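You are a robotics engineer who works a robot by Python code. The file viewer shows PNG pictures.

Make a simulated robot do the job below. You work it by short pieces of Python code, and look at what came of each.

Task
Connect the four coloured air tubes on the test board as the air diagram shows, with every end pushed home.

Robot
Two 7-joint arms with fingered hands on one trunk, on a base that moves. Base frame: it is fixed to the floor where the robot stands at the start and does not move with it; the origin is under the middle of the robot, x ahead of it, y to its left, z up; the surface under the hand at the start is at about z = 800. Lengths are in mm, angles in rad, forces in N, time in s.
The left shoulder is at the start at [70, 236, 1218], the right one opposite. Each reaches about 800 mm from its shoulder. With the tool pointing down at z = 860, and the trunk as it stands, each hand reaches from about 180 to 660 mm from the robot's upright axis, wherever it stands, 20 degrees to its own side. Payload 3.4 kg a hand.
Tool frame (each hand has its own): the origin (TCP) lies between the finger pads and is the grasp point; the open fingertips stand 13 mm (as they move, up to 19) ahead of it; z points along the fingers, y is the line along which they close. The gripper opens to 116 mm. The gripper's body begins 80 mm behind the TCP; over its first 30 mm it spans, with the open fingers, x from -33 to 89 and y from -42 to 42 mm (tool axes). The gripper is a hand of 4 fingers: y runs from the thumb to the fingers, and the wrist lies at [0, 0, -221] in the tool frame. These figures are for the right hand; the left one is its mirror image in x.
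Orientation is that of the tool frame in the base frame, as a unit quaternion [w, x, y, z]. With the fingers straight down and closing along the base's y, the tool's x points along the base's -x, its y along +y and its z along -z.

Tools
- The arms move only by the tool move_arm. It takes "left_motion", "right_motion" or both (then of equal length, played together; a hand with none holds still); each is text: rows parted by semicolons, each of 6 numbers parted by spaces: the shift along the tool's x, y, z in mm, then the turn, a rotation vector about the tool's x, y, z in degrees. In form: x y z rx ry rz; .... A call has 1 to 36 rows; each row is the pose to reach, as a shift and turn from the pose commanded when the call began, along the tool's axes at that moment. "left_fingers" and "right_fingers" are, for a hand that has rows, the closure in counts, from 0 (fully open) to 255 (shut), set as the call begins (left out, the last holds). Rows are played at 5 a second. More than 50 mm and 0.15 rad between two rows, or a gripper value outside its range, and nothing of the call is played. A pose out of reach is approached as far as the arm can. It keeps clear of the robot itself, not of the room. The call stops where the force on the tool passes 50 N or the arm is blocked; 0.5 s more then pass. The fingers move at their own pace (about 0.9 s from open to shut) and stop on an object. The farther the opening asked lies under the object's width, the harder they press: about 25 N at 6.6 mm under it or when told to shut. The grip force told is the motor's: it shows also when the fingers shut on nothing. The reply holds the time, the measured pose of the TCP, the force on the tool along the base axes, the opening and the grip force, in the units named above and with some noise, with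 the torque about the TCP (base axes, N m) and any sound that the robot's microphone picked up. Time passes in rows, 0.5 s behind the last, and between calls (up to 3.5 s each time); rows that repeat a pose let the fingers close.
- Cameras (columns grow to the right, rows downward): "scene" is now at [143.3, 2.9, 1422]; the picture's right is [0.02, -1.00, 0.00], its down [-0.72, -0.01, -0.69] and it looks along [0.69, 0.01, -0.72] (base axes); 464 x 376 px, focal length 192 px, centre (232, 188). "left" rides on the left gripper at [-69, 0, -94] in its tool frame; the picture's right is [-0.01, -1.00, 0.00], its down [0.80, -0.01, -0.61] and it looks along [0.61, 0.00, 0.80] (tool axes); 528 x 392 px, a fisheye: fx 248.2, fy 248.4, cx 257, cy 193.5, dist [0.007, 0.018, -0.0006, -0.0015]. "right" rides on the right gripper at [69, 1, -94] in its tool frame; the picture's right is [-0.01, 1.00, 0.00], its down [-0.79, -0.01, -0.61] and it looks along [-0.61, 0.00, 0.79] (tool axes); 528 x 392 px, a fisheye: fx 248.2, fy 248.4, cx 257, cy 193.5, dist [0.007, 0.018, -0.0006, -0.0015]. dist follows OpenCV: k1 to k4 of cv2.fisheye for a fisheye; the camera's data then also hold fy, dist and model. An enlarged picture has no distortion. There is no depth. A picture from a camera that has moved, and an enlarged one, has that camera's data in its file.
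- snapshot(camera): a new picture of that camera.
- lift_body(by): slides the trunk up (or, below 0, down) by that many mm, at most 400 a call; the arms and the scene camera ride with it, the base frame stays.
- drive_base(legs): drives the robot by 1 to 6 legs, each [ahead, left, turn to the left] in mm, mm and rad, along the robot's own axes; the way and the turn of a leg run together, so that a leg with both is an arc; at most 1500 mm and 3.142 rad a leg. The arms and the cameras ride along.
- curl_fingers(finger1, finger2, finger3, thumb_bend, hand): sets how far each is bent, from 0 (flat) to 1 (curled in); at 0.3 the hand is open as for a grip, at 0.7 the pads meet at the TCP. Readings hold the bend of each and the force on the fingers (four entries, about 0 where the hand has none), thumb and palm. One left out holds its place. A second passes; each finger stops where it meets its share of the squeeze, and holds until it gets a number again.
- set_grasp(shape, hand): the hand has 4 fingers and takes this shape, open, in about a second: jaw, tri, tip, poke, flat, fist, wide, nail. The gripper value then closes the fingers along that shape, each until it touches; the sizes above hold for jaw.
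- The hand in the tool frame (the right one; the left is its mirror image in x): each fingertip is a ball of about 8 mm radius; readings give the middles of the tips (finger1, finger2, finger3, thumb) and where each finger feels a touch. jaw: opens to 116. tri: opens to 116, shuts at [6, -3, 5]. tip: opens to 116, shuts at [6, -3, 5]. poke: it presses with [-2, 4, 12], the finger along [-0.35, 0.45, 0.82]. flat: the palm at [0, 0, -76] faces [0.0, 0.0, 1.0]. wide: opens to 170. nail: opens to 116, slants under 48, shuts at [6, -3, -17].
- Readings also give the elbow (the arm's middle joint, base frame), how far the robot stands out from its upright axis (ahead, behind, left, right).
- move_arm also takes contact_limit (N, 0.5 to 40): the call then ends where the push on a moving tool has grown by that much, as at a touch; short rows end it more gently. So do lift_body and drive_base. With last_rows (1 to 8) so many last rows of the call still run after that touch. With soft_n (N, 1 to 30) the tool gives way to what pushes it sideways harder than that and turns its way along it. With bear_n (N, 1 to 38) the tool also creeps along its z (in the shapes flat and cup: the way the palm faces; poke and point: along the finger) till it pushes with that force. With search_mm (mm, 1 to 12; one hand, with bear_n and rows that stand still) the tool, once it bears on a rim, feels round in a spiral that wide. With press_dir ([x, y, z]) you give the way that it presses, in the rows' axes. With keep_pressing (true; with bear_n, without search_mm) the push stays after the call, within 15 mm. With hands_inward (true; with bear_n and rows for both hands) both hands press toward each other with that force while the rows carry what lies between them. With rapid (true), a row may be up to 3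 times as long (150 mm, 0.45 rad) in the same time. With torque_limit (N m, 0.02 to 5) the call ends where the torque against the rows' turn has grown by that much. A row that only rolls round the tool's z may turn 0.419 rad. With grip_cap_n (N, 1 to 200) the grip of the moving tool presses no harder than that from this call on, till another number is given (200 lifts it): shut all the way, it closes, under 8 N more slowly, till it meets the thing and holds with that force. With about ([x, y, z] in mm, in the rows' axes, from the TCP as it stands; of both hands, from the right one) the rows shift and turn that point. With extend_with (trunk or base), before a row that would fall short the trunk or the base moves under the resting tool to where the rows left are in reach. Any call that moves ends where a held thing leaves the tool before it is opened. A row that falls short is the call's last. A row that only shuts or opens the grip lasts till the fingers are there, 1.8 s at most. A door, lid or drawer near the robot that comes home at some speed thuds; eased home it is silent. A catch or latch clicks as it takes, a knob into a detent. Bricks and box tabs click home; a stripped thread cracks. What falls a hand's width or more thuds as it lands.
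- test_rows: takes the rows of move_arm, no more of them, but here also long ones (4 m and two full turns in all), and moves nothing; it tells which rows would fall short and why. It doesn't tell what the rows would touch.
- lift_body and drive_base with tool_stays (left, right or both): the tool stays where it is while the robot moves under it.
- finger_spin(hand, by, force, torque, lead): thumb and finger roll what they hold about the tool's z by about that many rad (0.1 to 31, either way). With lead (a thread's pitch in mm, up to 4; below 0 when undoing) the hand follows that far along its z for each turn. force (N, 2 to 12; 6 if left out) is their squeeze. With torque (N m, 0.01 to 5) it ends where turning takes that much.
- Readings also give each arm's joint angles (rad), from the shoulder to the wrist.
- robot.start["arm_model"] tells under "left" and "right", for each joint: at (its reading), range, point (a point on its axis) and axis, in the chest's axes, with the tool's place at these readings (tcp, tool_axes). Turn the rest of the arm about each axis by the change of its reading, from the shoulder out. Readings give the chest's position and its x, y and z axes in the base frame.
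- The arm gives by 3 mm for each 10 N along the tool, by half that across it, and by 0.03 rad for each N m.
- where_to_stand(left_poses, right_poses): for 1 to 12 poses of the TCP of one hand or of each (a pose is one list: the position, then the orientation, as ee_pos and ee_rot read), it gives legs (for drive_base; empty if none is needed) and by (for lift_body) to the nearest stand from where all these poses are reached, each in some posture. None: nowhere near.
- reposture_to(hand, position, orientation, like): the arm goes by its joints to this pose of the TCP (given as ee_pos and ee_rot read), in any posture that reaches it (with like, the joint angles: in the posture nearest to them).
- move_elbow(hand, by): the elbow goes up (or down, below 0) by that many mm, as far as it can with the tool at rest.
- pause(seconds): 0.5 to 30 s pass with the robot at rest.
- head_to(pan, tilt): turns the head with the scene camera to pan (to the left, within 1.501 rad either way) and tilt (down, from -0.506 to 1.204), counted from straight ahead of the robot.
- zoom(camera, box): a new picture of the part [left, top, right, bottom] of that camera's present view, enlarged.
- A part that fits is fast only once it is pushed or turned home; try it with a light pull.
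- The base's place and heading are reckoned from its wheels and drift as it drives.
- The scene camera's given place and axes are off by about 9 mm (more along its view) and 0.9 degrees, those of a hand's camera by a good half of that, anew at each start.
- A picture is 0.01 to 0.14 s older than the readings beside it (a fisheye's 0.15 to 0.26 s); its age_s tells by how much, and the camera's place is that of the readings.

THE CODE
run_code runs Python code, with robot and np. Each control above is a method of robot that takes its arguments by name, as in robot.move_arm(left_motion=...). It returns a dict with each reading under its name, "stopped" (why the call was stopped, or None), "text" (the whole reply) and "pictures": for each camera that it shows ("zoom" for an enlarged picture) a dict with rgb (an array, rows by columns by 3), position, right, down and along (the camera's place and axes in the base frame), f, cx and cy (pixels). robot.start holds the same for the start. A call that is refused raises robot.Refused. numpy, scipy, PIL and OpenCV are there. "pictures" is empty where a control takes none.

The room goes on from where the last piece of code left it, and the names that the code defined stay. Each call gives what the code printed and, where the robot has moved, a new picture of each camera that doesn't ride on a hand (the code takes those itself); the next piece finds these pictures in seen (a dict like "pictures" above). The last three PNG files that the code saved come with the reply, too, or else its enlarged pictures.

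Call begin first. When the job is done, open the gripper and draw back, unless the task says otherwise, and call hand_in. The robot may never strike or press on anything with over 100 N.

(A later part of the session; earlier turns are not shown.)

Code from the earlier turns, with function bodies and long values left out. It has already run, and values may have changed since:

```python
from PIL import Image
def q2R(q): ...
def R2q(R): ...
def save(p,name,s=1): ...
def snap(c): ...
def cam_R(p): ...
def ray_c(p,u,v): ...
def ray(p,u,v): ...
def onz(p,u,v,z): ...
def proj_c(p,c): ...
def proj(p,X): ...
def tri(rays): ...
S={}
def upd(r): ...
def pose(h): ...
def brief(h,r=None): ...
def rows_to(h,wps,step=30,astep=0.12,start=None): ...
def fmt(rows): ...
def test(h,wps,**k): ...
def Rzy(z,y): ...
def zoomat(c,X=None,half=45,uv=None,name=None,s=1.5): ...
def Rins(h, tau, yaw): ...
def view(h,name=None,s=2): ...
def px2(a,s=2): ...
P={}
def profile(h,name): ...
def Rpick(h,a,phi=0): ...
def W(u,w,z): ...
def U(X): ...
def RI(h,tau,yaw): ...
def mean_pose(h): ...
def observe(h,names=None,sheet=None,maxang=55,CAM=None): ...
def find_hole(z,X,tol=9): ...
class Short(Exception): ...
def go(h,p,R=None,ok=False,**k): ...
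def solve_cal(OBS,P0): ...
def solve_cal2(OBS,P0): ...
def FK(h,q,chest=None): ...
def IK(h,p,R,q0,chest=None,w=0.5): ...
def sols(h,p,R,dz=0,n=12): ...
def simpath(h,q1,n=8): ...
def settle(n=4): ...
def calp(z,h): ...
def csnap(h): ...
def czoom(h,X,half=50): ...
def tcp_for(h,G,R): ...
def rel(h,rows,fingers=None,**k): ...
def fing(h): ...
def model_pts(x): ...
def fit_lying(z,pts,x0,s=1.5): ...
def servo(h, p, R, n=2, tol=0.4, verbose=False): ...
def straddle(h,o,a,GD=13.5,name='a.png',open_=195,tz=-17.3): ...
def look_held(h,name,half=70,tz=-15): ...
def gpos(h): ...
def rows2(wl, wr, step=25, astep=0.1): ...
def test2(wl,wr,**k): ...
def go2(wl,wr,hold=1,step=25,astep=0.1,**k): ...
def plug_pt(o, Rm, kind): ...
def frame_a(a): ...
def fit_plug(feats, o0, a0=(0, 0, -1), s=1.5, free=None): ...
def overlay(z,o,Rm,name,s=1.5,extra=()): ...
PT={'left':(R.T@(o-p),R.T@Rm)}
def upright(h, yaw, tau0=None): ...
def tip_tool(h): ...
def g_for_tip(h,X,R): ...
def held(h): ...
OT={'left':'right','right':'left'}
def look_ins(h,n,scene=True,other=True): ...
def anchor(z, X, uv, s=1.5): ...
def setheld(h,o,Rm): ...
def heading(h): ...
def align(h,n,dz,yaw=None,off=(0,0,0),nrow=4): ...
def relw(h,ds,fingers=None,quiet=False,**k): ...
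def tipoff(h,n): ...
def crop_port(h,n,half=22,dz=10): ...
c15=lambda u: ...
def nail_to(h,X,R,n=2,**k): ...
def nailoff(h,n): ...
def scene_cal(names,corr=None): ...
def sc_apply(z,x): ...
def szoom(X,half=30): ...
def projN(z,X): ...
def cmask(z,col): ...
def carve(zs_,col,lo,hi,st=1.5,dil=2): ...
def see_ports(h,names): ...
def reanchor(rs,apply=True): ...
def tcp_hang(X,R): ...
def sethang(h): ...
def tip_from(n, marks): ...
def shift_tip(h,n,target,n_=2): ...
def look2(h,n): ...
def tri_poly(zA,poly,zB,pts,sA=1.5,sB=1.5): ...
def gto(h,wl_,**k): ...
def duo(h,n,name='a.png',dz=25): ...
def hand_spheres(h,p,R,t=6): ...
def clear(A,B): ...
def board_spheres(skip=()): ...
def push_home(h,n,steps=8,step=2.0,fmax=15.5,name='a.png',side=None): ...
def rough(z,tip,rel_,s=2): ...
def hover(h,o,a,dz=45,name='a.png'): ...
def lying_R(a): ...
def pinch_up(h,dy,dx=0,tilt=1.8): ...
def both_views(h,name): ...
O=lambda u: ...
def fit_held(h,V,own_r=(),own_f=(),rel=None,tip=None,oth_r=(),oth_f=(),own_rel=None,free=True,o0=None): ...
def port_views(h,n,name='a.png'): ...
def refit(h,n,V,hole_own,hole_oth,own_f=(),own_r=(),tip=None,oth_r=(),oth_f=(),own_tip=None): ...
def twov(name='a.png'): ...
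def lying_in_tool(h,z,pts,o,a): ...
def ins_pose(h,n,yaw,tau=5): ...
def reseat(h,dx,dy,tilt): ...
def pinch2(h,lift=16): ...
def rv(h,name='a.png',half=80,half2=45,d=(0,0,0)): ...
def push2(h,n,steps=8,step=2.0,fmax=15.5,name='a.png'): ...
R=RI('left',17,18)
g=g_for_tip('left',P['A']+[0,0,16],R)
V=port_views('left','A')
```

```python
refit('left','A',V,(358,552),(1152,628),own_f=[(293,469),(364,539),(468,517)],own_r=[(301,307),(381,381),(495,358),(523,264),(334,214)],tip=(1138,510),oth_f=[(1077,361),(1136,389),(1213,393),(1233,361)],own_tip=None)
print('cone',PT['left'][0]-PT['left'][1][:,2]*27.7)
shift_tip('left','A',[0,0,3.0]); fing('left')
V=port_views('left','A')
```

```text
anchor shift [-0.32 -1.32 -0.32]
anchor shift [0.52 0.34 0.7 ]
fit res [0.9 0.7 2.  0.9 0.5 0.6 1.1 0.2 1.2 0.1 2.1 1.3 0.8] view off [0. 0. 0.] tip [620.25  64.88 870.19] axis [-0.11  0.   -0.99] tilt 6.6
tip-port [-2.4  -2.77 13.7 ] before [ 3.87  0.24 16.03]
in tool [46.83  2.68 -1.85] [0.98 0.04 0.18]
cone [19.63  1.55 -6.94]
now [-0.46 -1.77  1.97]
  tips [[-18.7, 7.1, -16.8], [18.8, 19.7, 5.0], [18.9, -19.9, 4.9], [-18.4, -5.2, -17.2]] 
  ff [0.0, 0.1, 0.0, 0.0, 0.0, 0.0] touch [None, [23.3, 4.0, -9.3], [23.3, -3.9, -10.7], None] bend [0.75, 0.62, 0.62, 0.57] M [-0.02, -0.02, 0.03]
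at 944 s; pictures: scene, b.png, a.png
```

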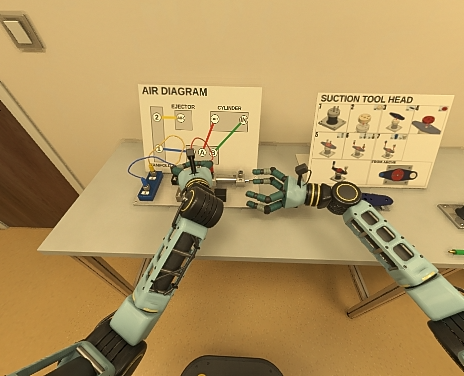

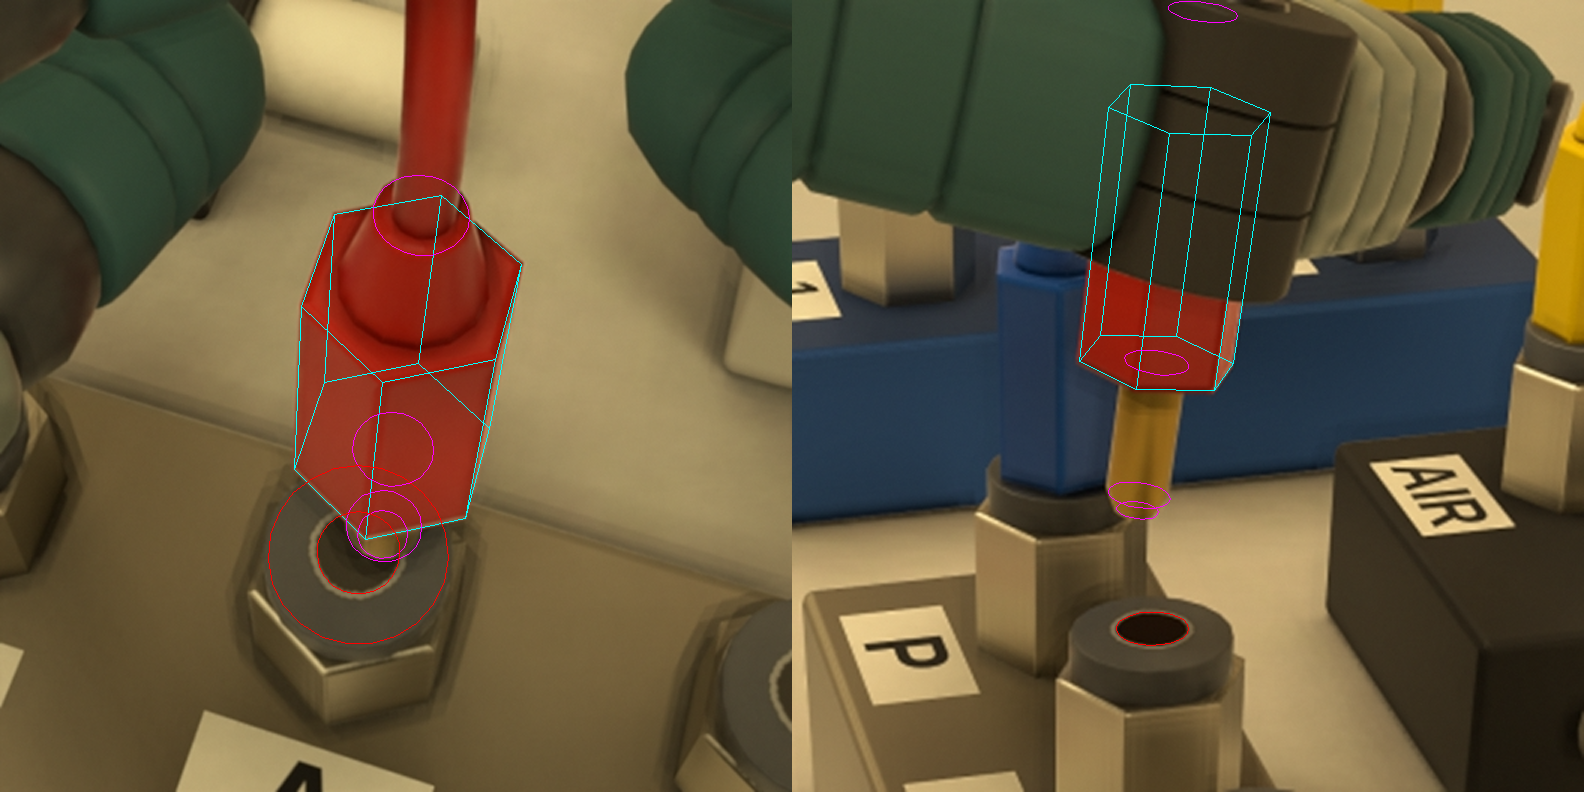

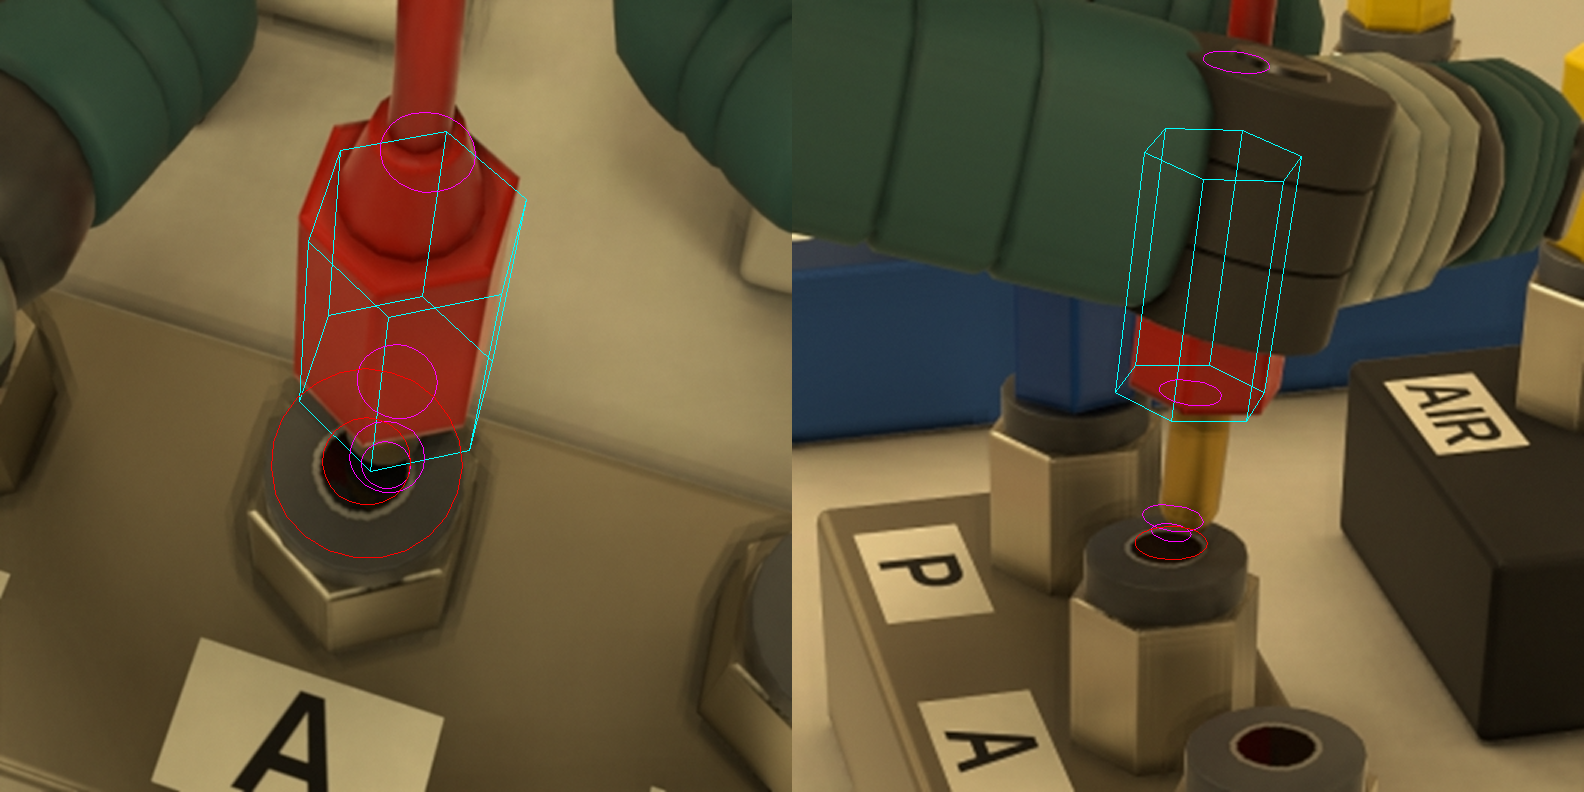

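```python
refit('left','A',V,(362,469),(1165,548),own_f=[(293,378),(361,446),(465,425)],own_r=[(300,217),(379,287),(492,268),(519,178),(334,126)],tip=(1189,520),oth_f=[(1129,385),(1186,412),(1263,413),(1281,382)])
d=-tipoff('left','A'); d[2]=0; print(d); d=W(*d)
r=relw('left',[d*0.5,d,d,d+[0,0,-1],d+[0,0,-1.5]]); settle(3); print(tipoff('left','A'))
V=port_views('left','A')
```

```text
anchor shift [0.72 0.03 0.22]
anchor shift [0.56 0.23 0.49]
fit res [2.1 1.9 1.5 0.6 3.1 1.1 1.8 0.4 0.7 0.4 1.3 1.3 2.6] view off [0. 0. 0.] tip [624.6   66.63 859.32] axis [-0.1   0.   -0.99] tilt 5.8
tip-port [ 1.95 -1.01  2.83] before [-0.46 -1.77  1.97]
in tool [45.31  2.72  0.15] [0.98 0.04 0.2 ]
[-1.95  1.01  0.  ]
[0.31 2.02 1.09]
at 947 s; pictures: scene, b.png, a.png
```

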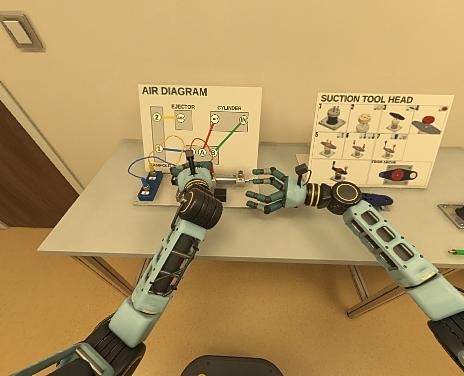

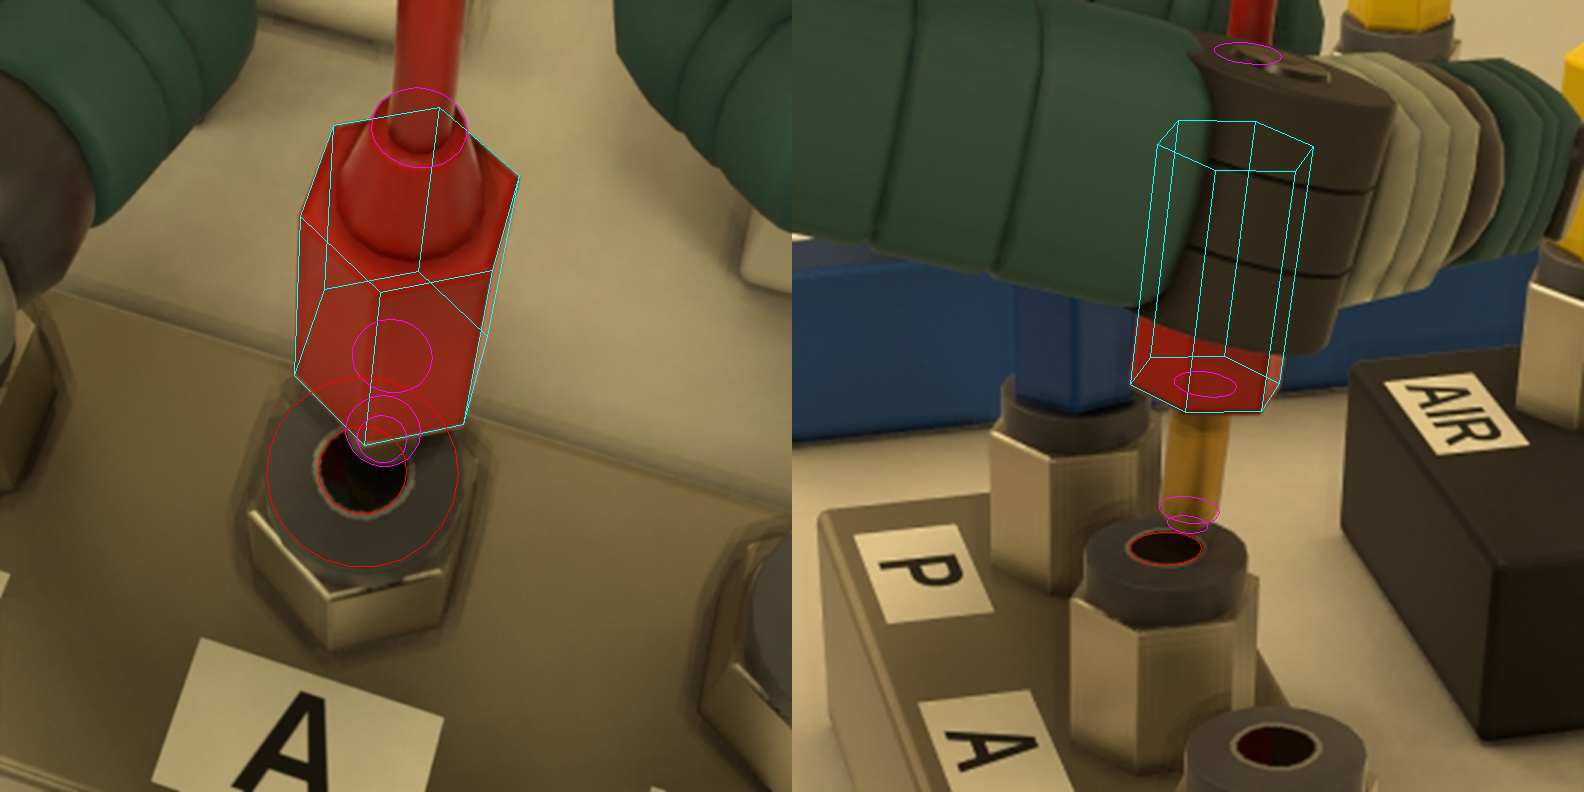

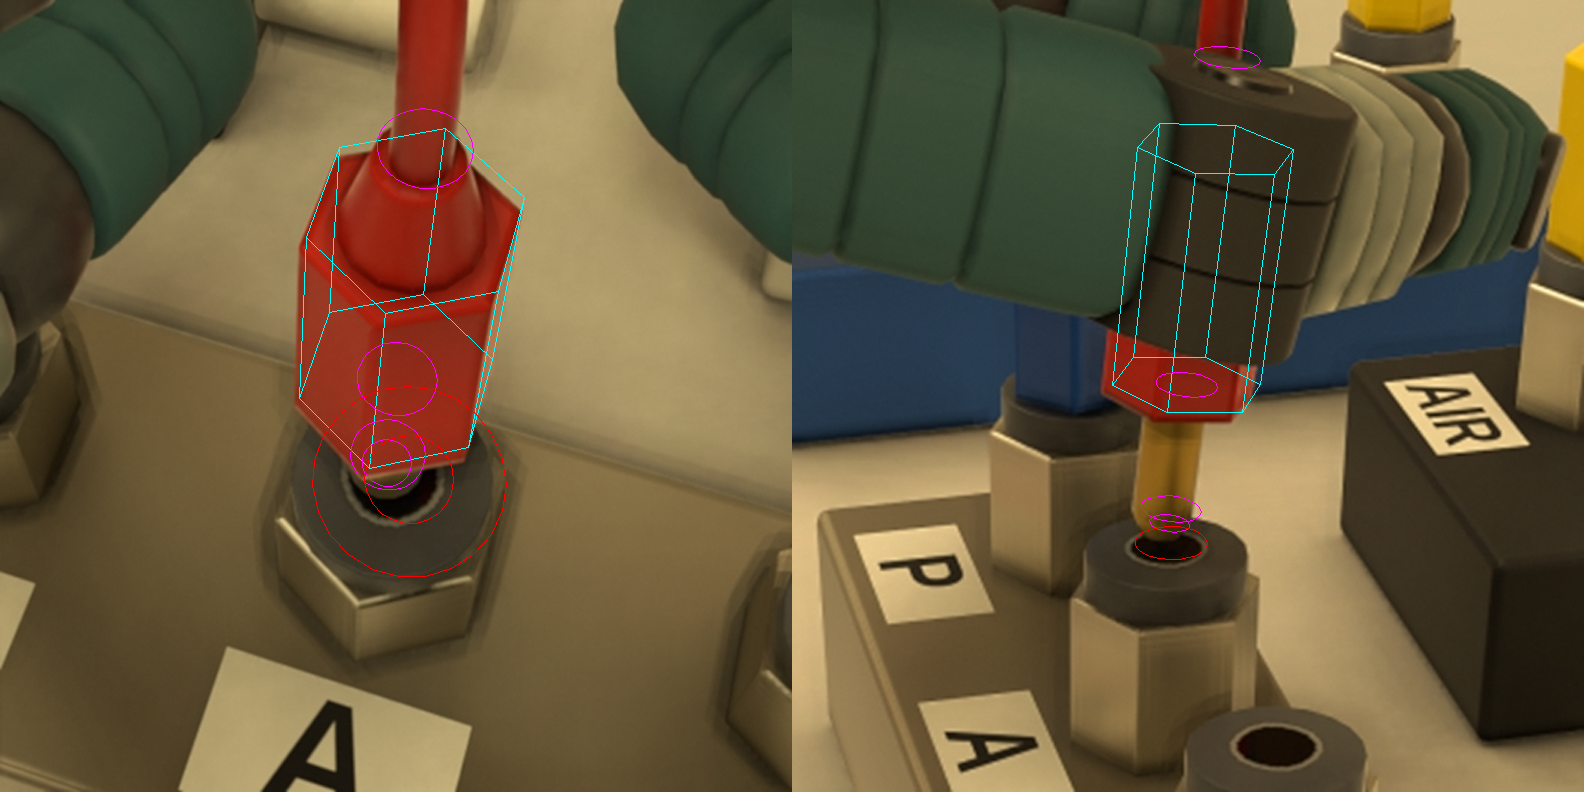

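```python
d=W(0.3,-0.8,0)
r=relw('left',[d*0.7+[0,0,-0.5]]+[d+[0,0,-k] for k in (1.5,2.5,3.5,4.5,5.5,5.5)]); settle(2); print(tipoff('left','A'))
V=port_views('left','A')
```

```text
[ 1.6   2.89 -2.44]
at 949 s; pictures: scene, a.png
```

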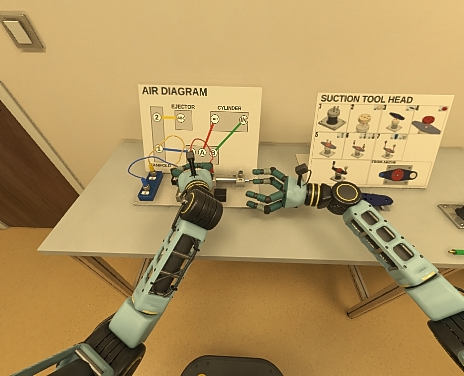

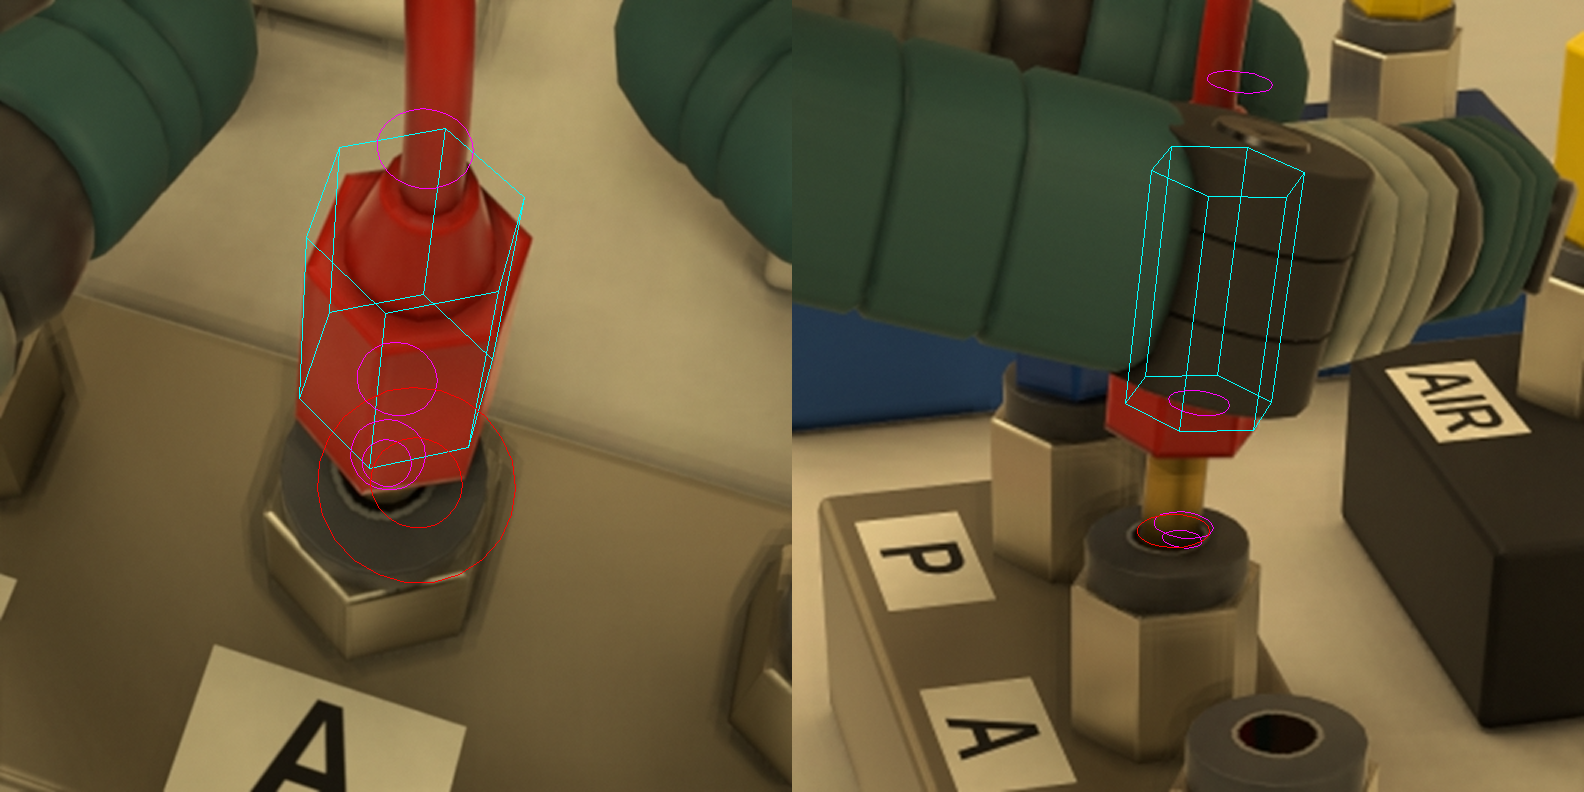

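```python
p,R=pose('left'); CG=np.array([-19,0,-13.]); c=p+R@CG
fw=W(np.cos(np.radians(18)),np.sin(np.radians(18)),0)
Rn=RI('left',27,18); cn=c-fw*6+[0,0,-1.2]
go('left',cn-Rn@CG,Rn,step=2,astep=0.025,hold=2,quiet=True); settle(2)
def pv2(h,n,name='a.png'):
    own=czoom(h,P[n]+[0,0,26],half=62); oth=czoom(OT[h],P[n]+[0,0,18],half=28)
    Image.fromarray(np.hstack([own['rgb'],oth['rgb']]).astype(np.uint8)).resize((1584,792),Image.BICUBIC).save(name); return own,oth
V=pv2('left','A')
```

```text
at 953 s; pictures: scene, a.png
```

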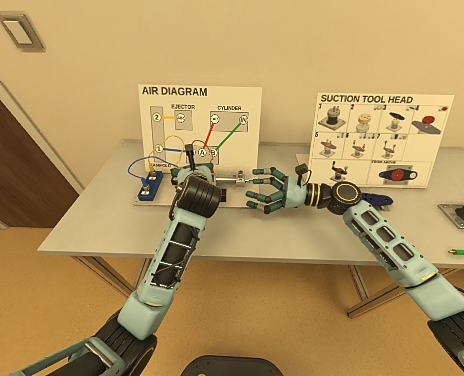

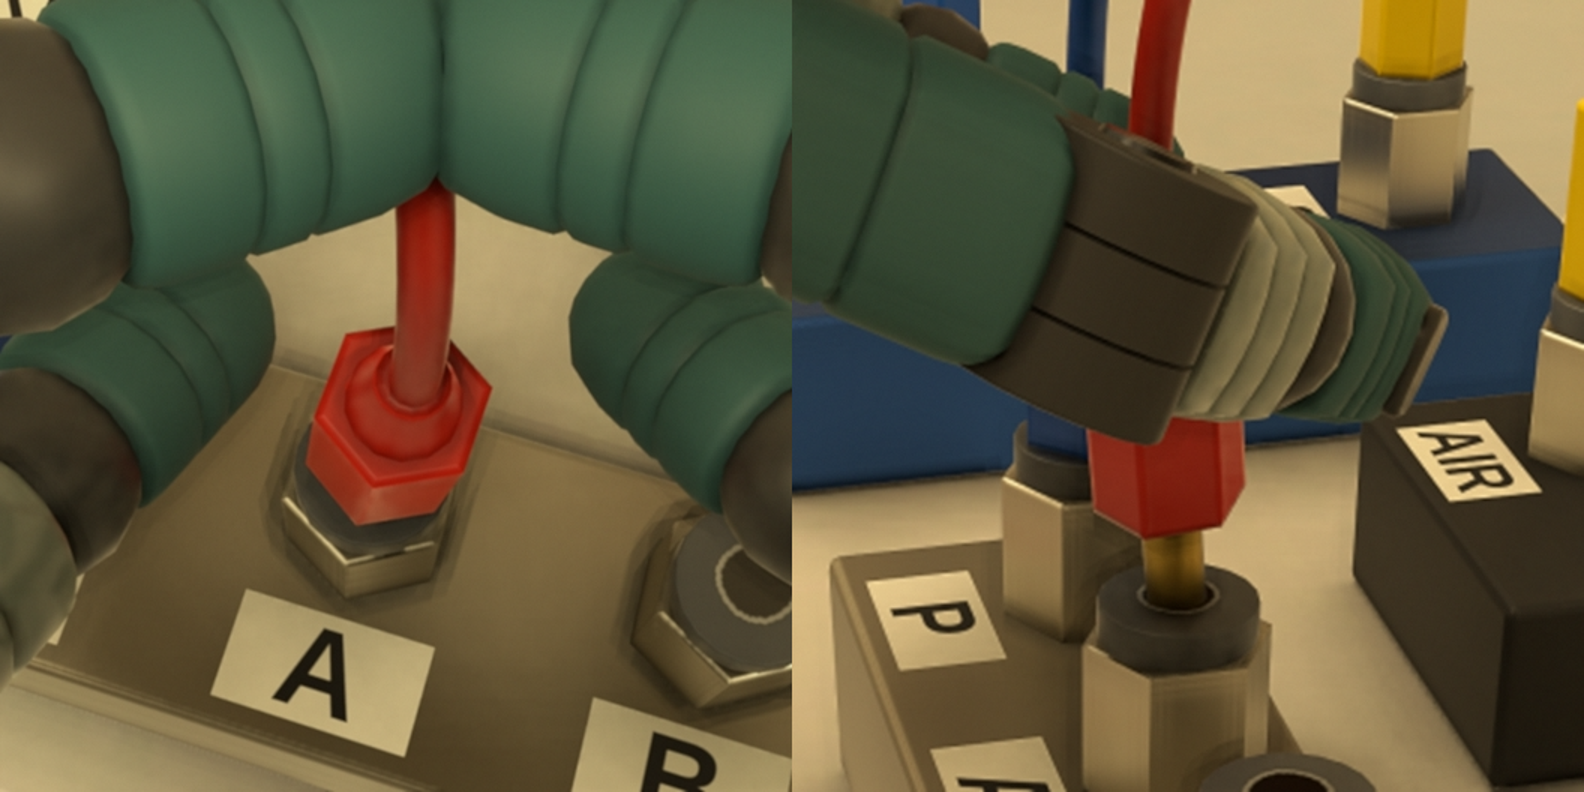

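```python
def standing(h,n,V,own_r,own_f,oth_f,hole_oth):
    # plug standing in the port: fit in the own camera's frame, with the side view free to shift
    ob=anchor(V[1],P[n],O(hole_oth))
    feats=[(V[0],'r',u) for u in own_r]+[(V[0],'f',u) for u in own_f]+[(ob,'f',O(u)) for u in oth_f]
    o,Rm=fit_plug(feats,P[n]+[0,0,10],free=ob); setheld(h,o,Rm); print('cone',PT[h][0]-PT[h][1][:,2]*27.7,'tip-port',tipoff(h,n)); return o,Rm
standing('left','A',V,[(314,418),(371,483),(466,473),(492,388),(347,333)],[(307,466),(358,524),(434,513)],[(1093,510),(1143,538),(1222,527),(1245,485)],(1176,596))
```

```text
anchor shift [0.59 0.35 0.73]
fit res [1.6 2.2 2.  0.2 0.3 0.8 1.1 0.2 0.6 0.7 1.  0.4] view off [ 0.32 -0.26 -0.07] tip [622.76  68.71 853.03] axis [ 0.09  0.09 -0.99] tilt 7.3
in tool [39.78  3.1  14.01] [0.83 0.05 0.55]
cone [16.77  1.68 -1.35] tip-port [ 0.11  1.07 -3.46]
at 953 s; pictures: none, as the robot has not moved
```

```python
lf=W(-np.sin(np.radians(18)),np.cos(np.radians(18)),0)
d=-fw*4.5+lf*1.5
relw('left',[d*0.33,d*0.66,d,d]); settle(2); V=pv2('left','A')
```

```text
at 955 s; pictures: scene, a.png
```

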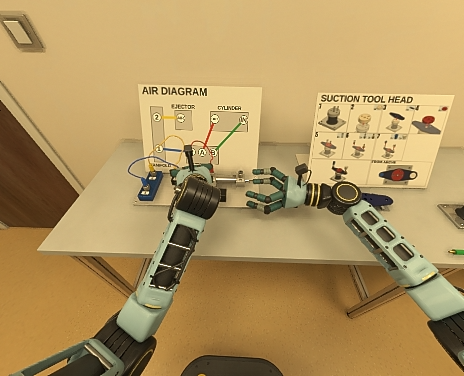

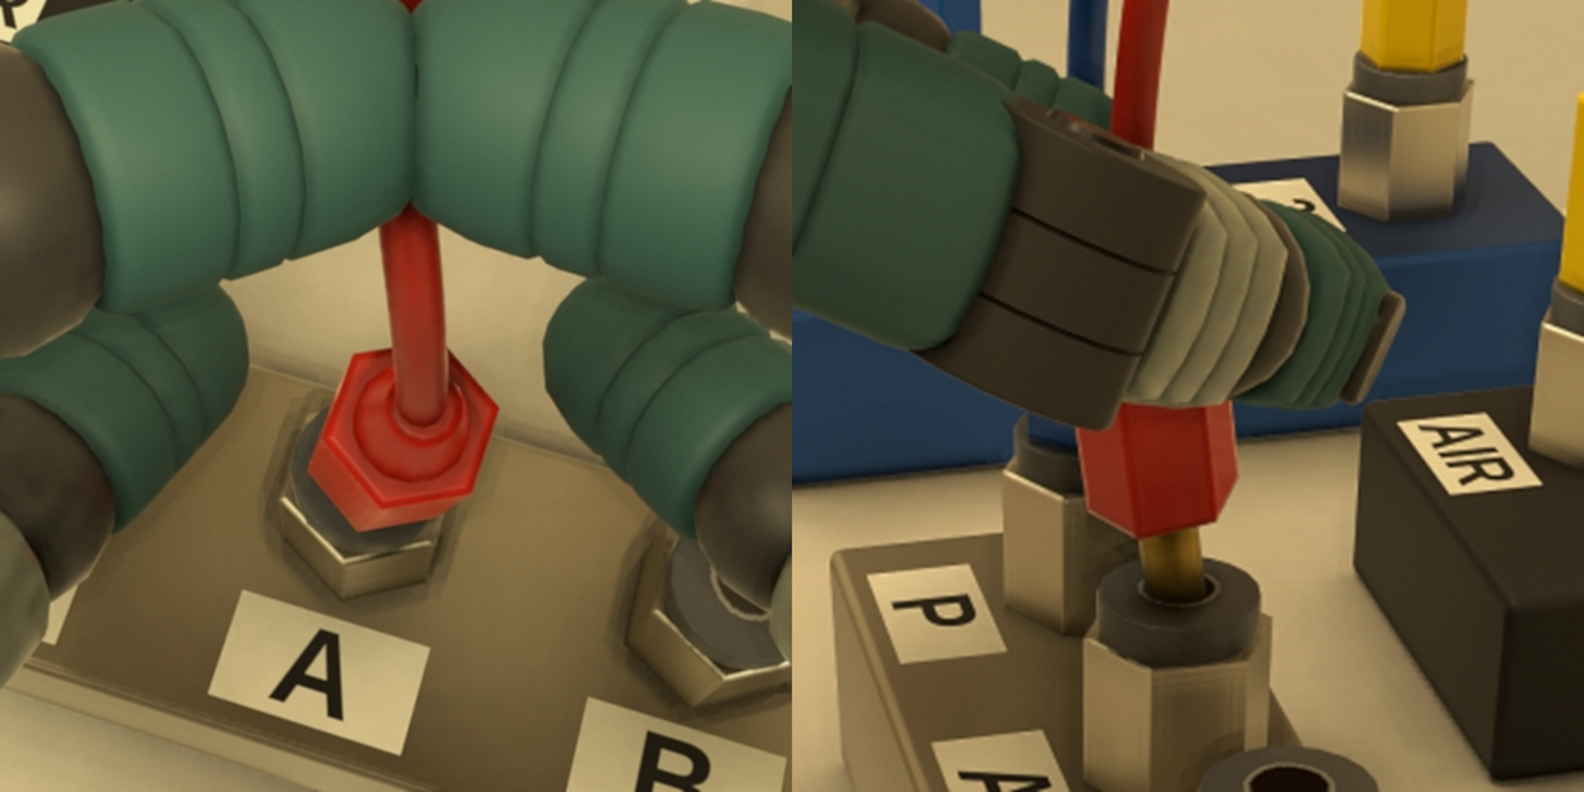

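```python
standing('left','A',V,[(320,437),(377,504),(472,494),(498,408),(354,354)],[(308,470),(359,531),(437,520)],[(1086,512),(1139,539),(1217,521),(1239,477)],(1177,590))
o,a=PT['left'][0],PT['left'][1][:,2]; b=np.array([19,0,4.8])-o; print('balls behind front face',-b@a,'perp',b-a*(b@a))
```

```text
anchor shift [0.78 0.31 0.67]
fit res [0.9 2.2 2.2 0.3 0.8 1.3 0.2 1.  1.8 0.3 1.3 0.3] view off [ 0.06 -0.7  -0.97] tip [623.06  68.26 854.38] axis [ 0.15  0.1  -0.98] tilt 10.7
in tool [39.09  0.37 16.  ] [0.79 0.05 0.61]
cone [17.16 -1.01 -0.87] tip-port [ 0.42  0.62 -2.11]
balls behind front face 22.736361155529526 perp [-2.09  0.76  2.65]
at 955 s; pictures: none, as the robot has not moved
```

```python
Rn=RI('left',14,18); cn=c-fw*1.5+[0,0,-1.5]
go('left',cn-Rn@CG,Rn,step=2,astep=0.025,hold=2,quiet=True); settle(2)
V=pv2('left','A')
def tp(h): return np.array(S[h+'_fingertips'])[:,1:].round(0).tolist()
rel('right',[[0]*6]*5,fingers=255,grip_cap_n=15); print(S['time_s'],tp('right'))
upd(robot.curl_fingers(finger2=0.62,finger3=0.62,hand='right')); settle(3); print(S['time_s'],tp('right'))
upd(robot.move_arm(right_motion='0 0 1 0 0 0',right_fingers=255,grip_cap_n=15)); print(S['time_s'],tp('right'))
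for i in range(3): upd(robot.pause(seconds=0.5)); print(S['time_s'],tp('right'))
upd(robot.curl_fingers(finger2=0.62,finger3=0.62,hand='right')); settle(3); print(S['time_s'],tp('right'))
upd(robot.move_arm(right_motion='0 0 -1 0 0 0',right_fingers=255,grip_cap_n=2)); print(S['time_s'],tp('right'))
for i in range(5): upd(robot.pause(seconds=0.5)); print(S['time_s'],tp('right'))
```

```text
right t 961.5 stop None p [583.4  17.2 908. ] z [-0.01  1.   -0.09] y [1.   0.01 0.01] F [0.1, 0.2, -0.2] w 0.0 gf 14.9
961.5 [[5.0, -17.0], [5.0, -19.0], [-5.0, -19.0], [-5.0, -18.0]]
964.5 [[5.0, -17.0], [14.0, 1.0], [-13.0, 1.0], [-5.0, -18.0]]
965.5 [[7.0, -16.0], [29.0, -14.0], [-29.0, -14.0], [-6.0, -16.0]]
966.1 [[7.0, -16.0], [24.0, -17.0], [-24.0, -17.0], [-6.0, -16.0]]
966.6 [[7.0, -16.0], [17.0, -17.0], [-17.0, -18.0], [-6.0, -16.0]]
967.1 [[7.0, -16.0], [10.0, -17.0], [-10.0, -17.0], [-6.0, -16.0]]
970.2 [[7.0, -16.0], [15.0, 1.0], [-15.0, 1.0], [-6.0, -16.0]]
971.1 [[7.0, -16.0], [31.0, -11.0], [-32.0, -11.0], [-6.0, -16.0]]
971.6 [[7.0, -16.0], [26.0, -16.0], [-25.0, -16.0], [-6.0, -16.0]]
972.2 [[7.0, -16.0], [19.0, -17.0], [-19.0, -17.0], [-6.0, -16.0]]
972.7 [[7.0, -16.0], [12.0, -18.0], [-12.0, -18.0], [-6.0, -16.0]]
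973.2 [[7.0, -16.0], [7.0, -17.0], [-7.0, -17.0], [-6.0, -16.0]]
973.7 [[7.0, -16.0], [6.0, -18.0], [-7.0, -18.0], [-5.0, -17.0]]
at 974 s; pictures: scene, a.png
```

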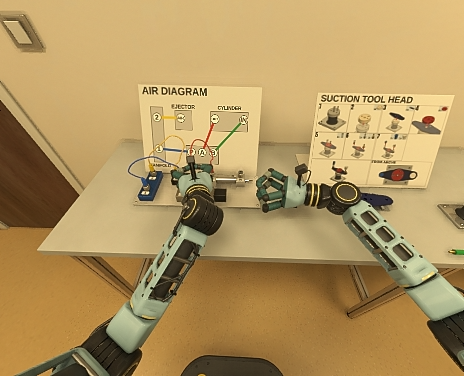

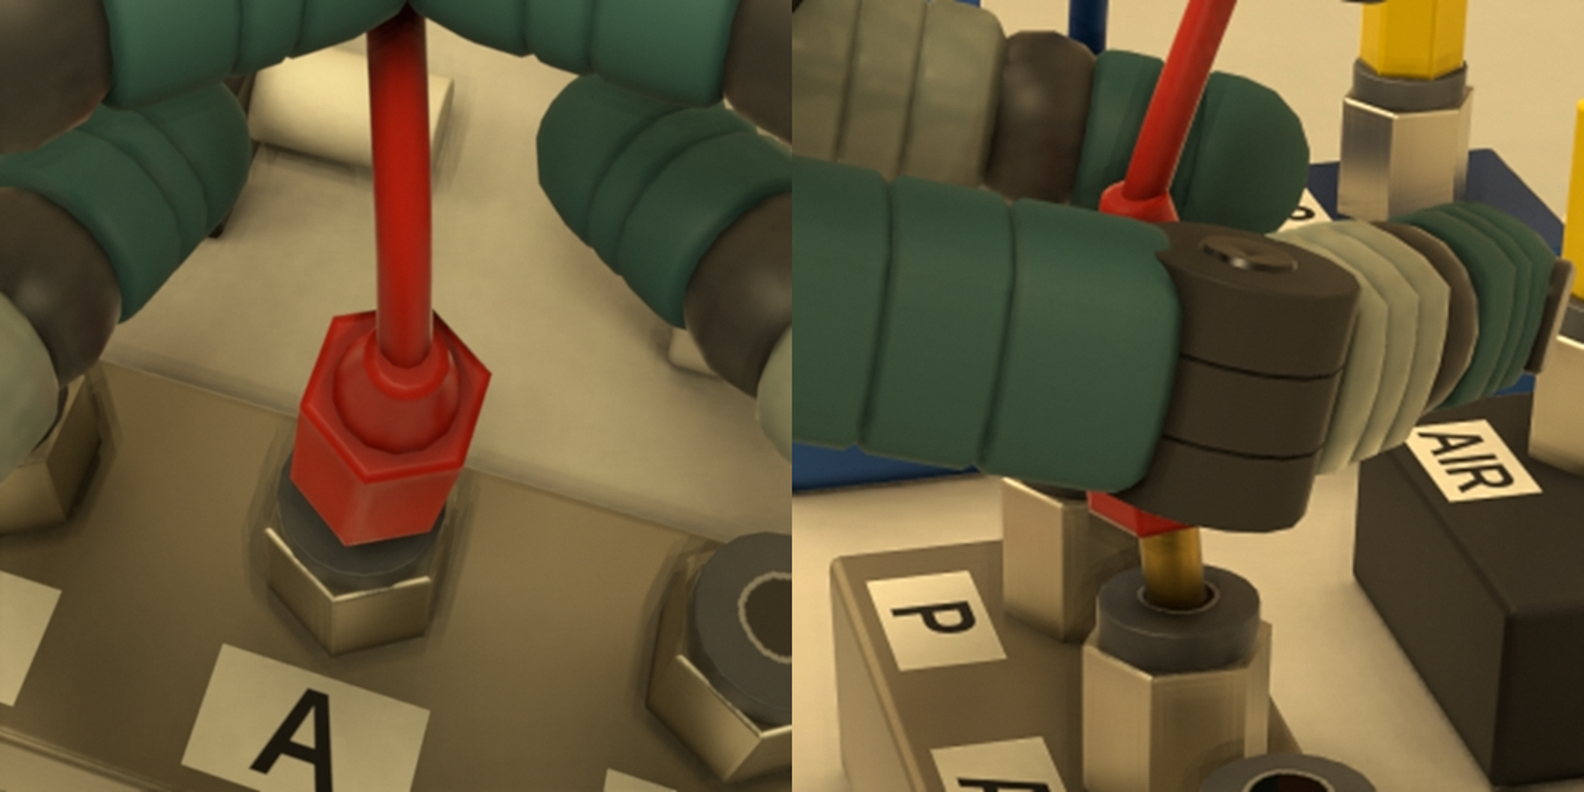

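```python
fing('left')
upd(robot.curl_fingers(finger2=0.62,finger3=0.62,hand='right')); settle(6); print(S['time_s'],tp('right'))
upd(robot.move_arm(right_motion='0 0 1 0 0 0;0 0 1 0 0 0;0 0 1 0 0 0',right_fingers=255,grip_cap_n=15)); print(S['time_s'],tp('right'))
try:
    r=upd(robot.curl_fingers(hand='right')); print('none ok',S['time_s'],tp('right'))
except Exception as e:
    print(e); r=upd(robot.curl_fingers(hand='right',thumb_bend=S['right_finger bend'][3] if 'right_finger bend' in S else 0.57)); print(S['time_s'],tp('right'))
for i in range(3): upd(robot.pause(seconds=0.5)); print(S['time_s'],tp('right'))
upd(robot.move_arm(right_motion='0 0 -1 0 0 0',right_fingers=255,grip_cap_n=15)); print(S['time_s'],tp('right'))
for i in range(3): upd(robot.pause(seconds=0.5)); print(S['time_s'],tp('right'))
print([k for k in S if k.startswith('right')])
```

```text
tips [[-18.7, 7.1, -16.8], [18.8, 19.7, 5.0], [18.9, -19.9, 4.9], [-18.4, -5.2, -17.2]] 
  ff [0.0, 0.0, 0.1, 0.1, 0.0, 0.0] touch [None, [23.3, 4.0, -9.3], [23.3, -3.9, -10.7], None] bend [0.75, 0.62, 0.62, 0.57] M [-0.03, 0.01, -0.02]
978.2 [[7.0, -16.0], [7.0, -12.0], [-7.0, -14.0], [-5.0, -17.0]]
979.1 [[6.0, -17.0], [5.0, -18.0], [-5.0, -18.0], [-3.0, -18.0]]
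name a hand and at least one of finger1, finger2, finger3, thumb_bend, and nothing else
980.7 [[-6.0, -25.0], [5.0, -18.0], [-5.0, -18.0], [-24.0, 2.0]]
981.2 [[-6.0, -25.0], [5.0, -18.0], [-5.0, -18.0], [-28.0, 5.0]]
981.7 [[-6.0, -25.0], [5.0, -18.0], [-5.0, -18.0], [-28.0, 5.0]]
982.2 [[-6.0, -25.0], [5.0, -18.0], [-5.0, -18.0], [-28.0, 5.0]]
983.0 [[4.0, -17.0], [7.0, -16.0], [-6.0, -15.0], [-34.0, -11.0]]
983.5 [[4.0, -17.0], [7.0, -16.0], [-6.0, -15.0], [-25.0, -17.0]]
984.1 [[4.0, -17.0], [7.0, -16.0], [-6.0, -15.0], [-18.0, -16.0]]
984.7 [[4.0, -17.0], [7.0, -16.0], [-6.0, -15.0], [-9.0, -17.0]]
['right_ee_pos', 'right_ee_rot', 'right_contact_force', 'right_moment', 'right_gripper_width', 'right_finger_force', 'right_shape', 'right_bend', 'right_finger forces', 'right_fingertips', 'right_joint angles', 'right_elbow', 'right_mean force', "right joints allow a turn about the tool's z of", 'right hand out of reach, approached as far as the arm can', 'right_Fm', 'right_tips', 'right_touch']
at 985 s; pictures: scene
```

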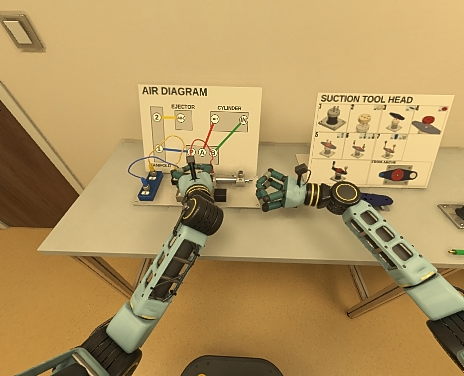

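```python
rel('right',[[0]*6]*5,fingers=100)
standing('left','A',V,[(300,408),(359,481),(462,470),(491,376),(436,311),(333,317)],[(291,480),(345,545),(431,534)],[(1088,508),(1143,536)],(1176,596))
p,R=pose('left'); print('P cone top in tool',R.T@(P['P']+[0,0,28]-p),'A axis at cone height',R.T@(P['A']+[0,0,37]-p))
```

```text
right t 986.2 stop None p [584.3  18.2 909.1] z [-0.01  1.   -0.09] y [1.   0.01 0.01] F [-0.4, -0.3, 0.2] w 70.2 gf 0.1
anchor shift [0.85 0.44 0.93]
fit res [1.6 2.2 0.8 1.5 5.2 1.2 0.9 1.2 1.1 1.7 1.8] view off [ 0.27 -0.18 -0.15] tip [623.18  69.49 853.29] axis [ 0.13  0.09 -0.99] tilt 9.2
in tool [43.5   1.71 -6.69] [0.92 0.04 0.39]
cone [ 18.     0.6  -17.44] tip-port [ 0.53  1.85 -3.2 ]
P cone top in tool [23.55 38.92  1.81] A axis at cone height [ 17.82   0.76 -11.95]
at 986 s; pictures: scene
```

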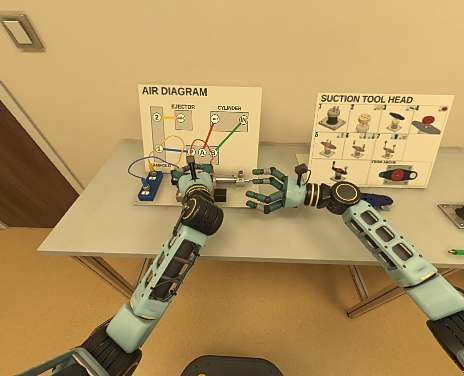

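```python
p,R=pose('left'); cp=np.array([18.,0.6,-17.44]); X=p+R@cp
Rn=RI('left',4,18)
go('left',X-Rn@np.array([19.3,0.3,-17.0]),Rn,step=2,astep=0.025,hold=2,quiet=True,contact_limit=3); settle(2); fing('left')
V=pv2('left','A')
```

```text
tips [[-18.7, 7.1, -16.8], [18.8, 19.7, 5.0], [18.9, -19.9, 4.9], [-18.4, -5.2, -17.2]] 
  ff [0.0, 0.0, 0.0, 0.0, 0.1, 0.1] touch [None, [23.3, 4.0, -9.3], [23.3, -3.9, -10.7], None] bend [0.75, 0.62, 0.62, 0.57] M [0.0, -0.02, 0.02]
at 989 s; pictures: scene, a.png
```

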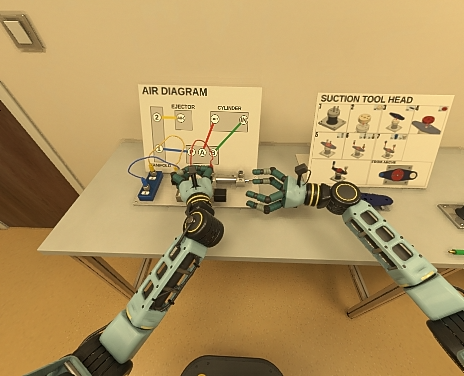

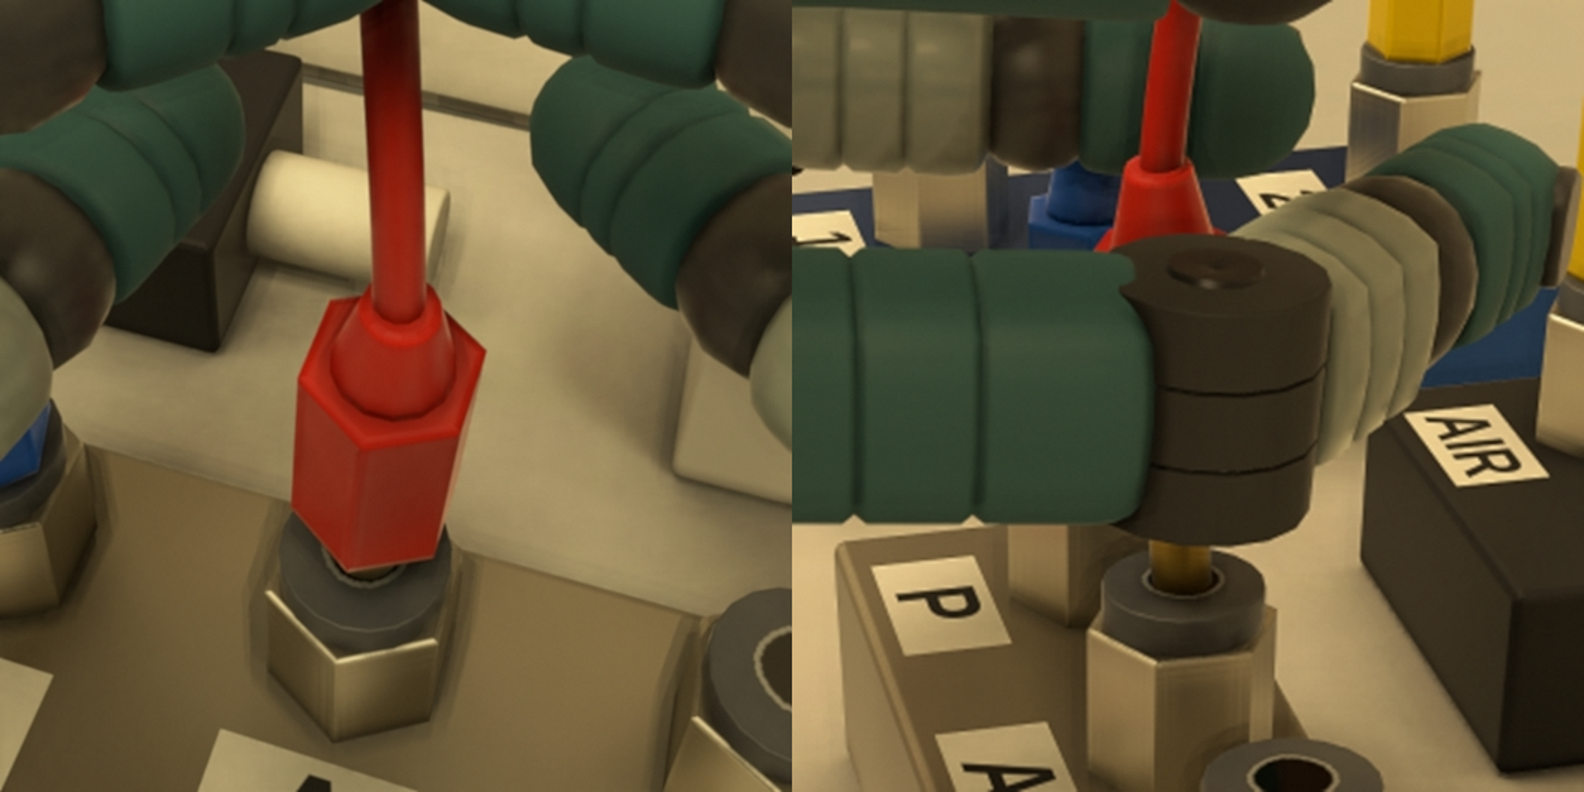

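```python
ob=anchor(V[1],P['A'],O((1184,580)))
feats=[(V[0],'r',u) for u in [(298,379),(358,447),(461,433),(486,351),(329,301)]]+[(V[0],'f',u) for u in [(292,508),(347,571),(435,558)]]+[(ob,'rel',O((1160,168)))]
o,Rm=fit_plug(feats,P['A']+[0,0,10],free=ob); setheld('left',o,Rm); print('cone',PT['left'][0]-PT['left'][1][:,2]*27.7,tipoff('left','A'))
p,R=pose('left'); print('P cone top in tool',R.T@(P['P']+[0,0,28]-p),'A axis at cone height',R.T@(P['A']+[0,0,37]-p))
```

```text
anchor shift [ 0.16 -0.28 -0.56]
fit res [0.4 2.3 1.6 0.7 0.8 0.5 0.8 1.4 0.3] view off [ 1.93 -0.27 -0.84] tip [621.3   68.55 854.08] axis [ 0.09  0.05 -0.99] tilt 5.9
in tool [46.01  1.15 -9.95] [0.99 0.03 0.17]
cone [ 18.71   0.42 -14.61] [-1.34  0.91 -2.42]
P cone top in tool [28.54 38.46  2.97] A axis at cone height [20.61  0.2  -9.32]
at 989 s; pictures: none, as the robot has not moved
```

```python
rel('left',[[0.2,0,1.0,0,0,0],[0.3,0,1.8,0,0,0],[0.3,0,1.8,0,0,0]])
r=rel('left',[[0]*6]*18,fingers=255,grip_cap_n=15); fing('left'); settle(2); fing('left'); print(U(S['left_Fm']))
V=pv2('left','A')
```

```text
left t 990.1 stop None p [603.4 209.4 913.6] z [ 0.86  0.51 -0.07] y [-0.51  0.86 -0.  ] F [-0.2, 0.2, 0.4] w 0.0 gf 0.0
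left t 994.4 stop None p [603.4 209.5 913.6] z [ 0.86  0.51 -0.07] y [-0.51  0.86 -0.  ] F [0.0, -0.8, 0.3] w 0.0 gf 14.6
  tips [[-18.7, 7.1, -16.8], [19.0, 4.3, -18.6], [18.4, -4.7, -19.7], [-19.1, -3.9, -18.4]] 
  ff [0.0, 0.1, 0.0, 0.1, 0.0, 0.0] touch [None, [23.3, 4.0, -9.3], [23.3, -3.9, -10.7], None] bend [0.76, 0.78, 0.77, 0.58] M [-0.01, 0.02, 0.03]
  tips [[-18.7, 7.1, -16.8], [18.8, 3.9, -19.8], [18.1, -3.4, -19.1], [-19.0, -2.8, -18.7]] 
  ff [0.0, 0.0, 0.0, 0.0, 0.1, 0.1] touch [None, [23.3, 4.0, -9.3], [23.3, -3.9, -10.7], None] bend [0.76, 0.78, 0.78, 0.58] M [0.0, 0.01, -0.01]
[-0.06 -0.12 -0.14]
at 996 s; pictures: scene, a.png
```

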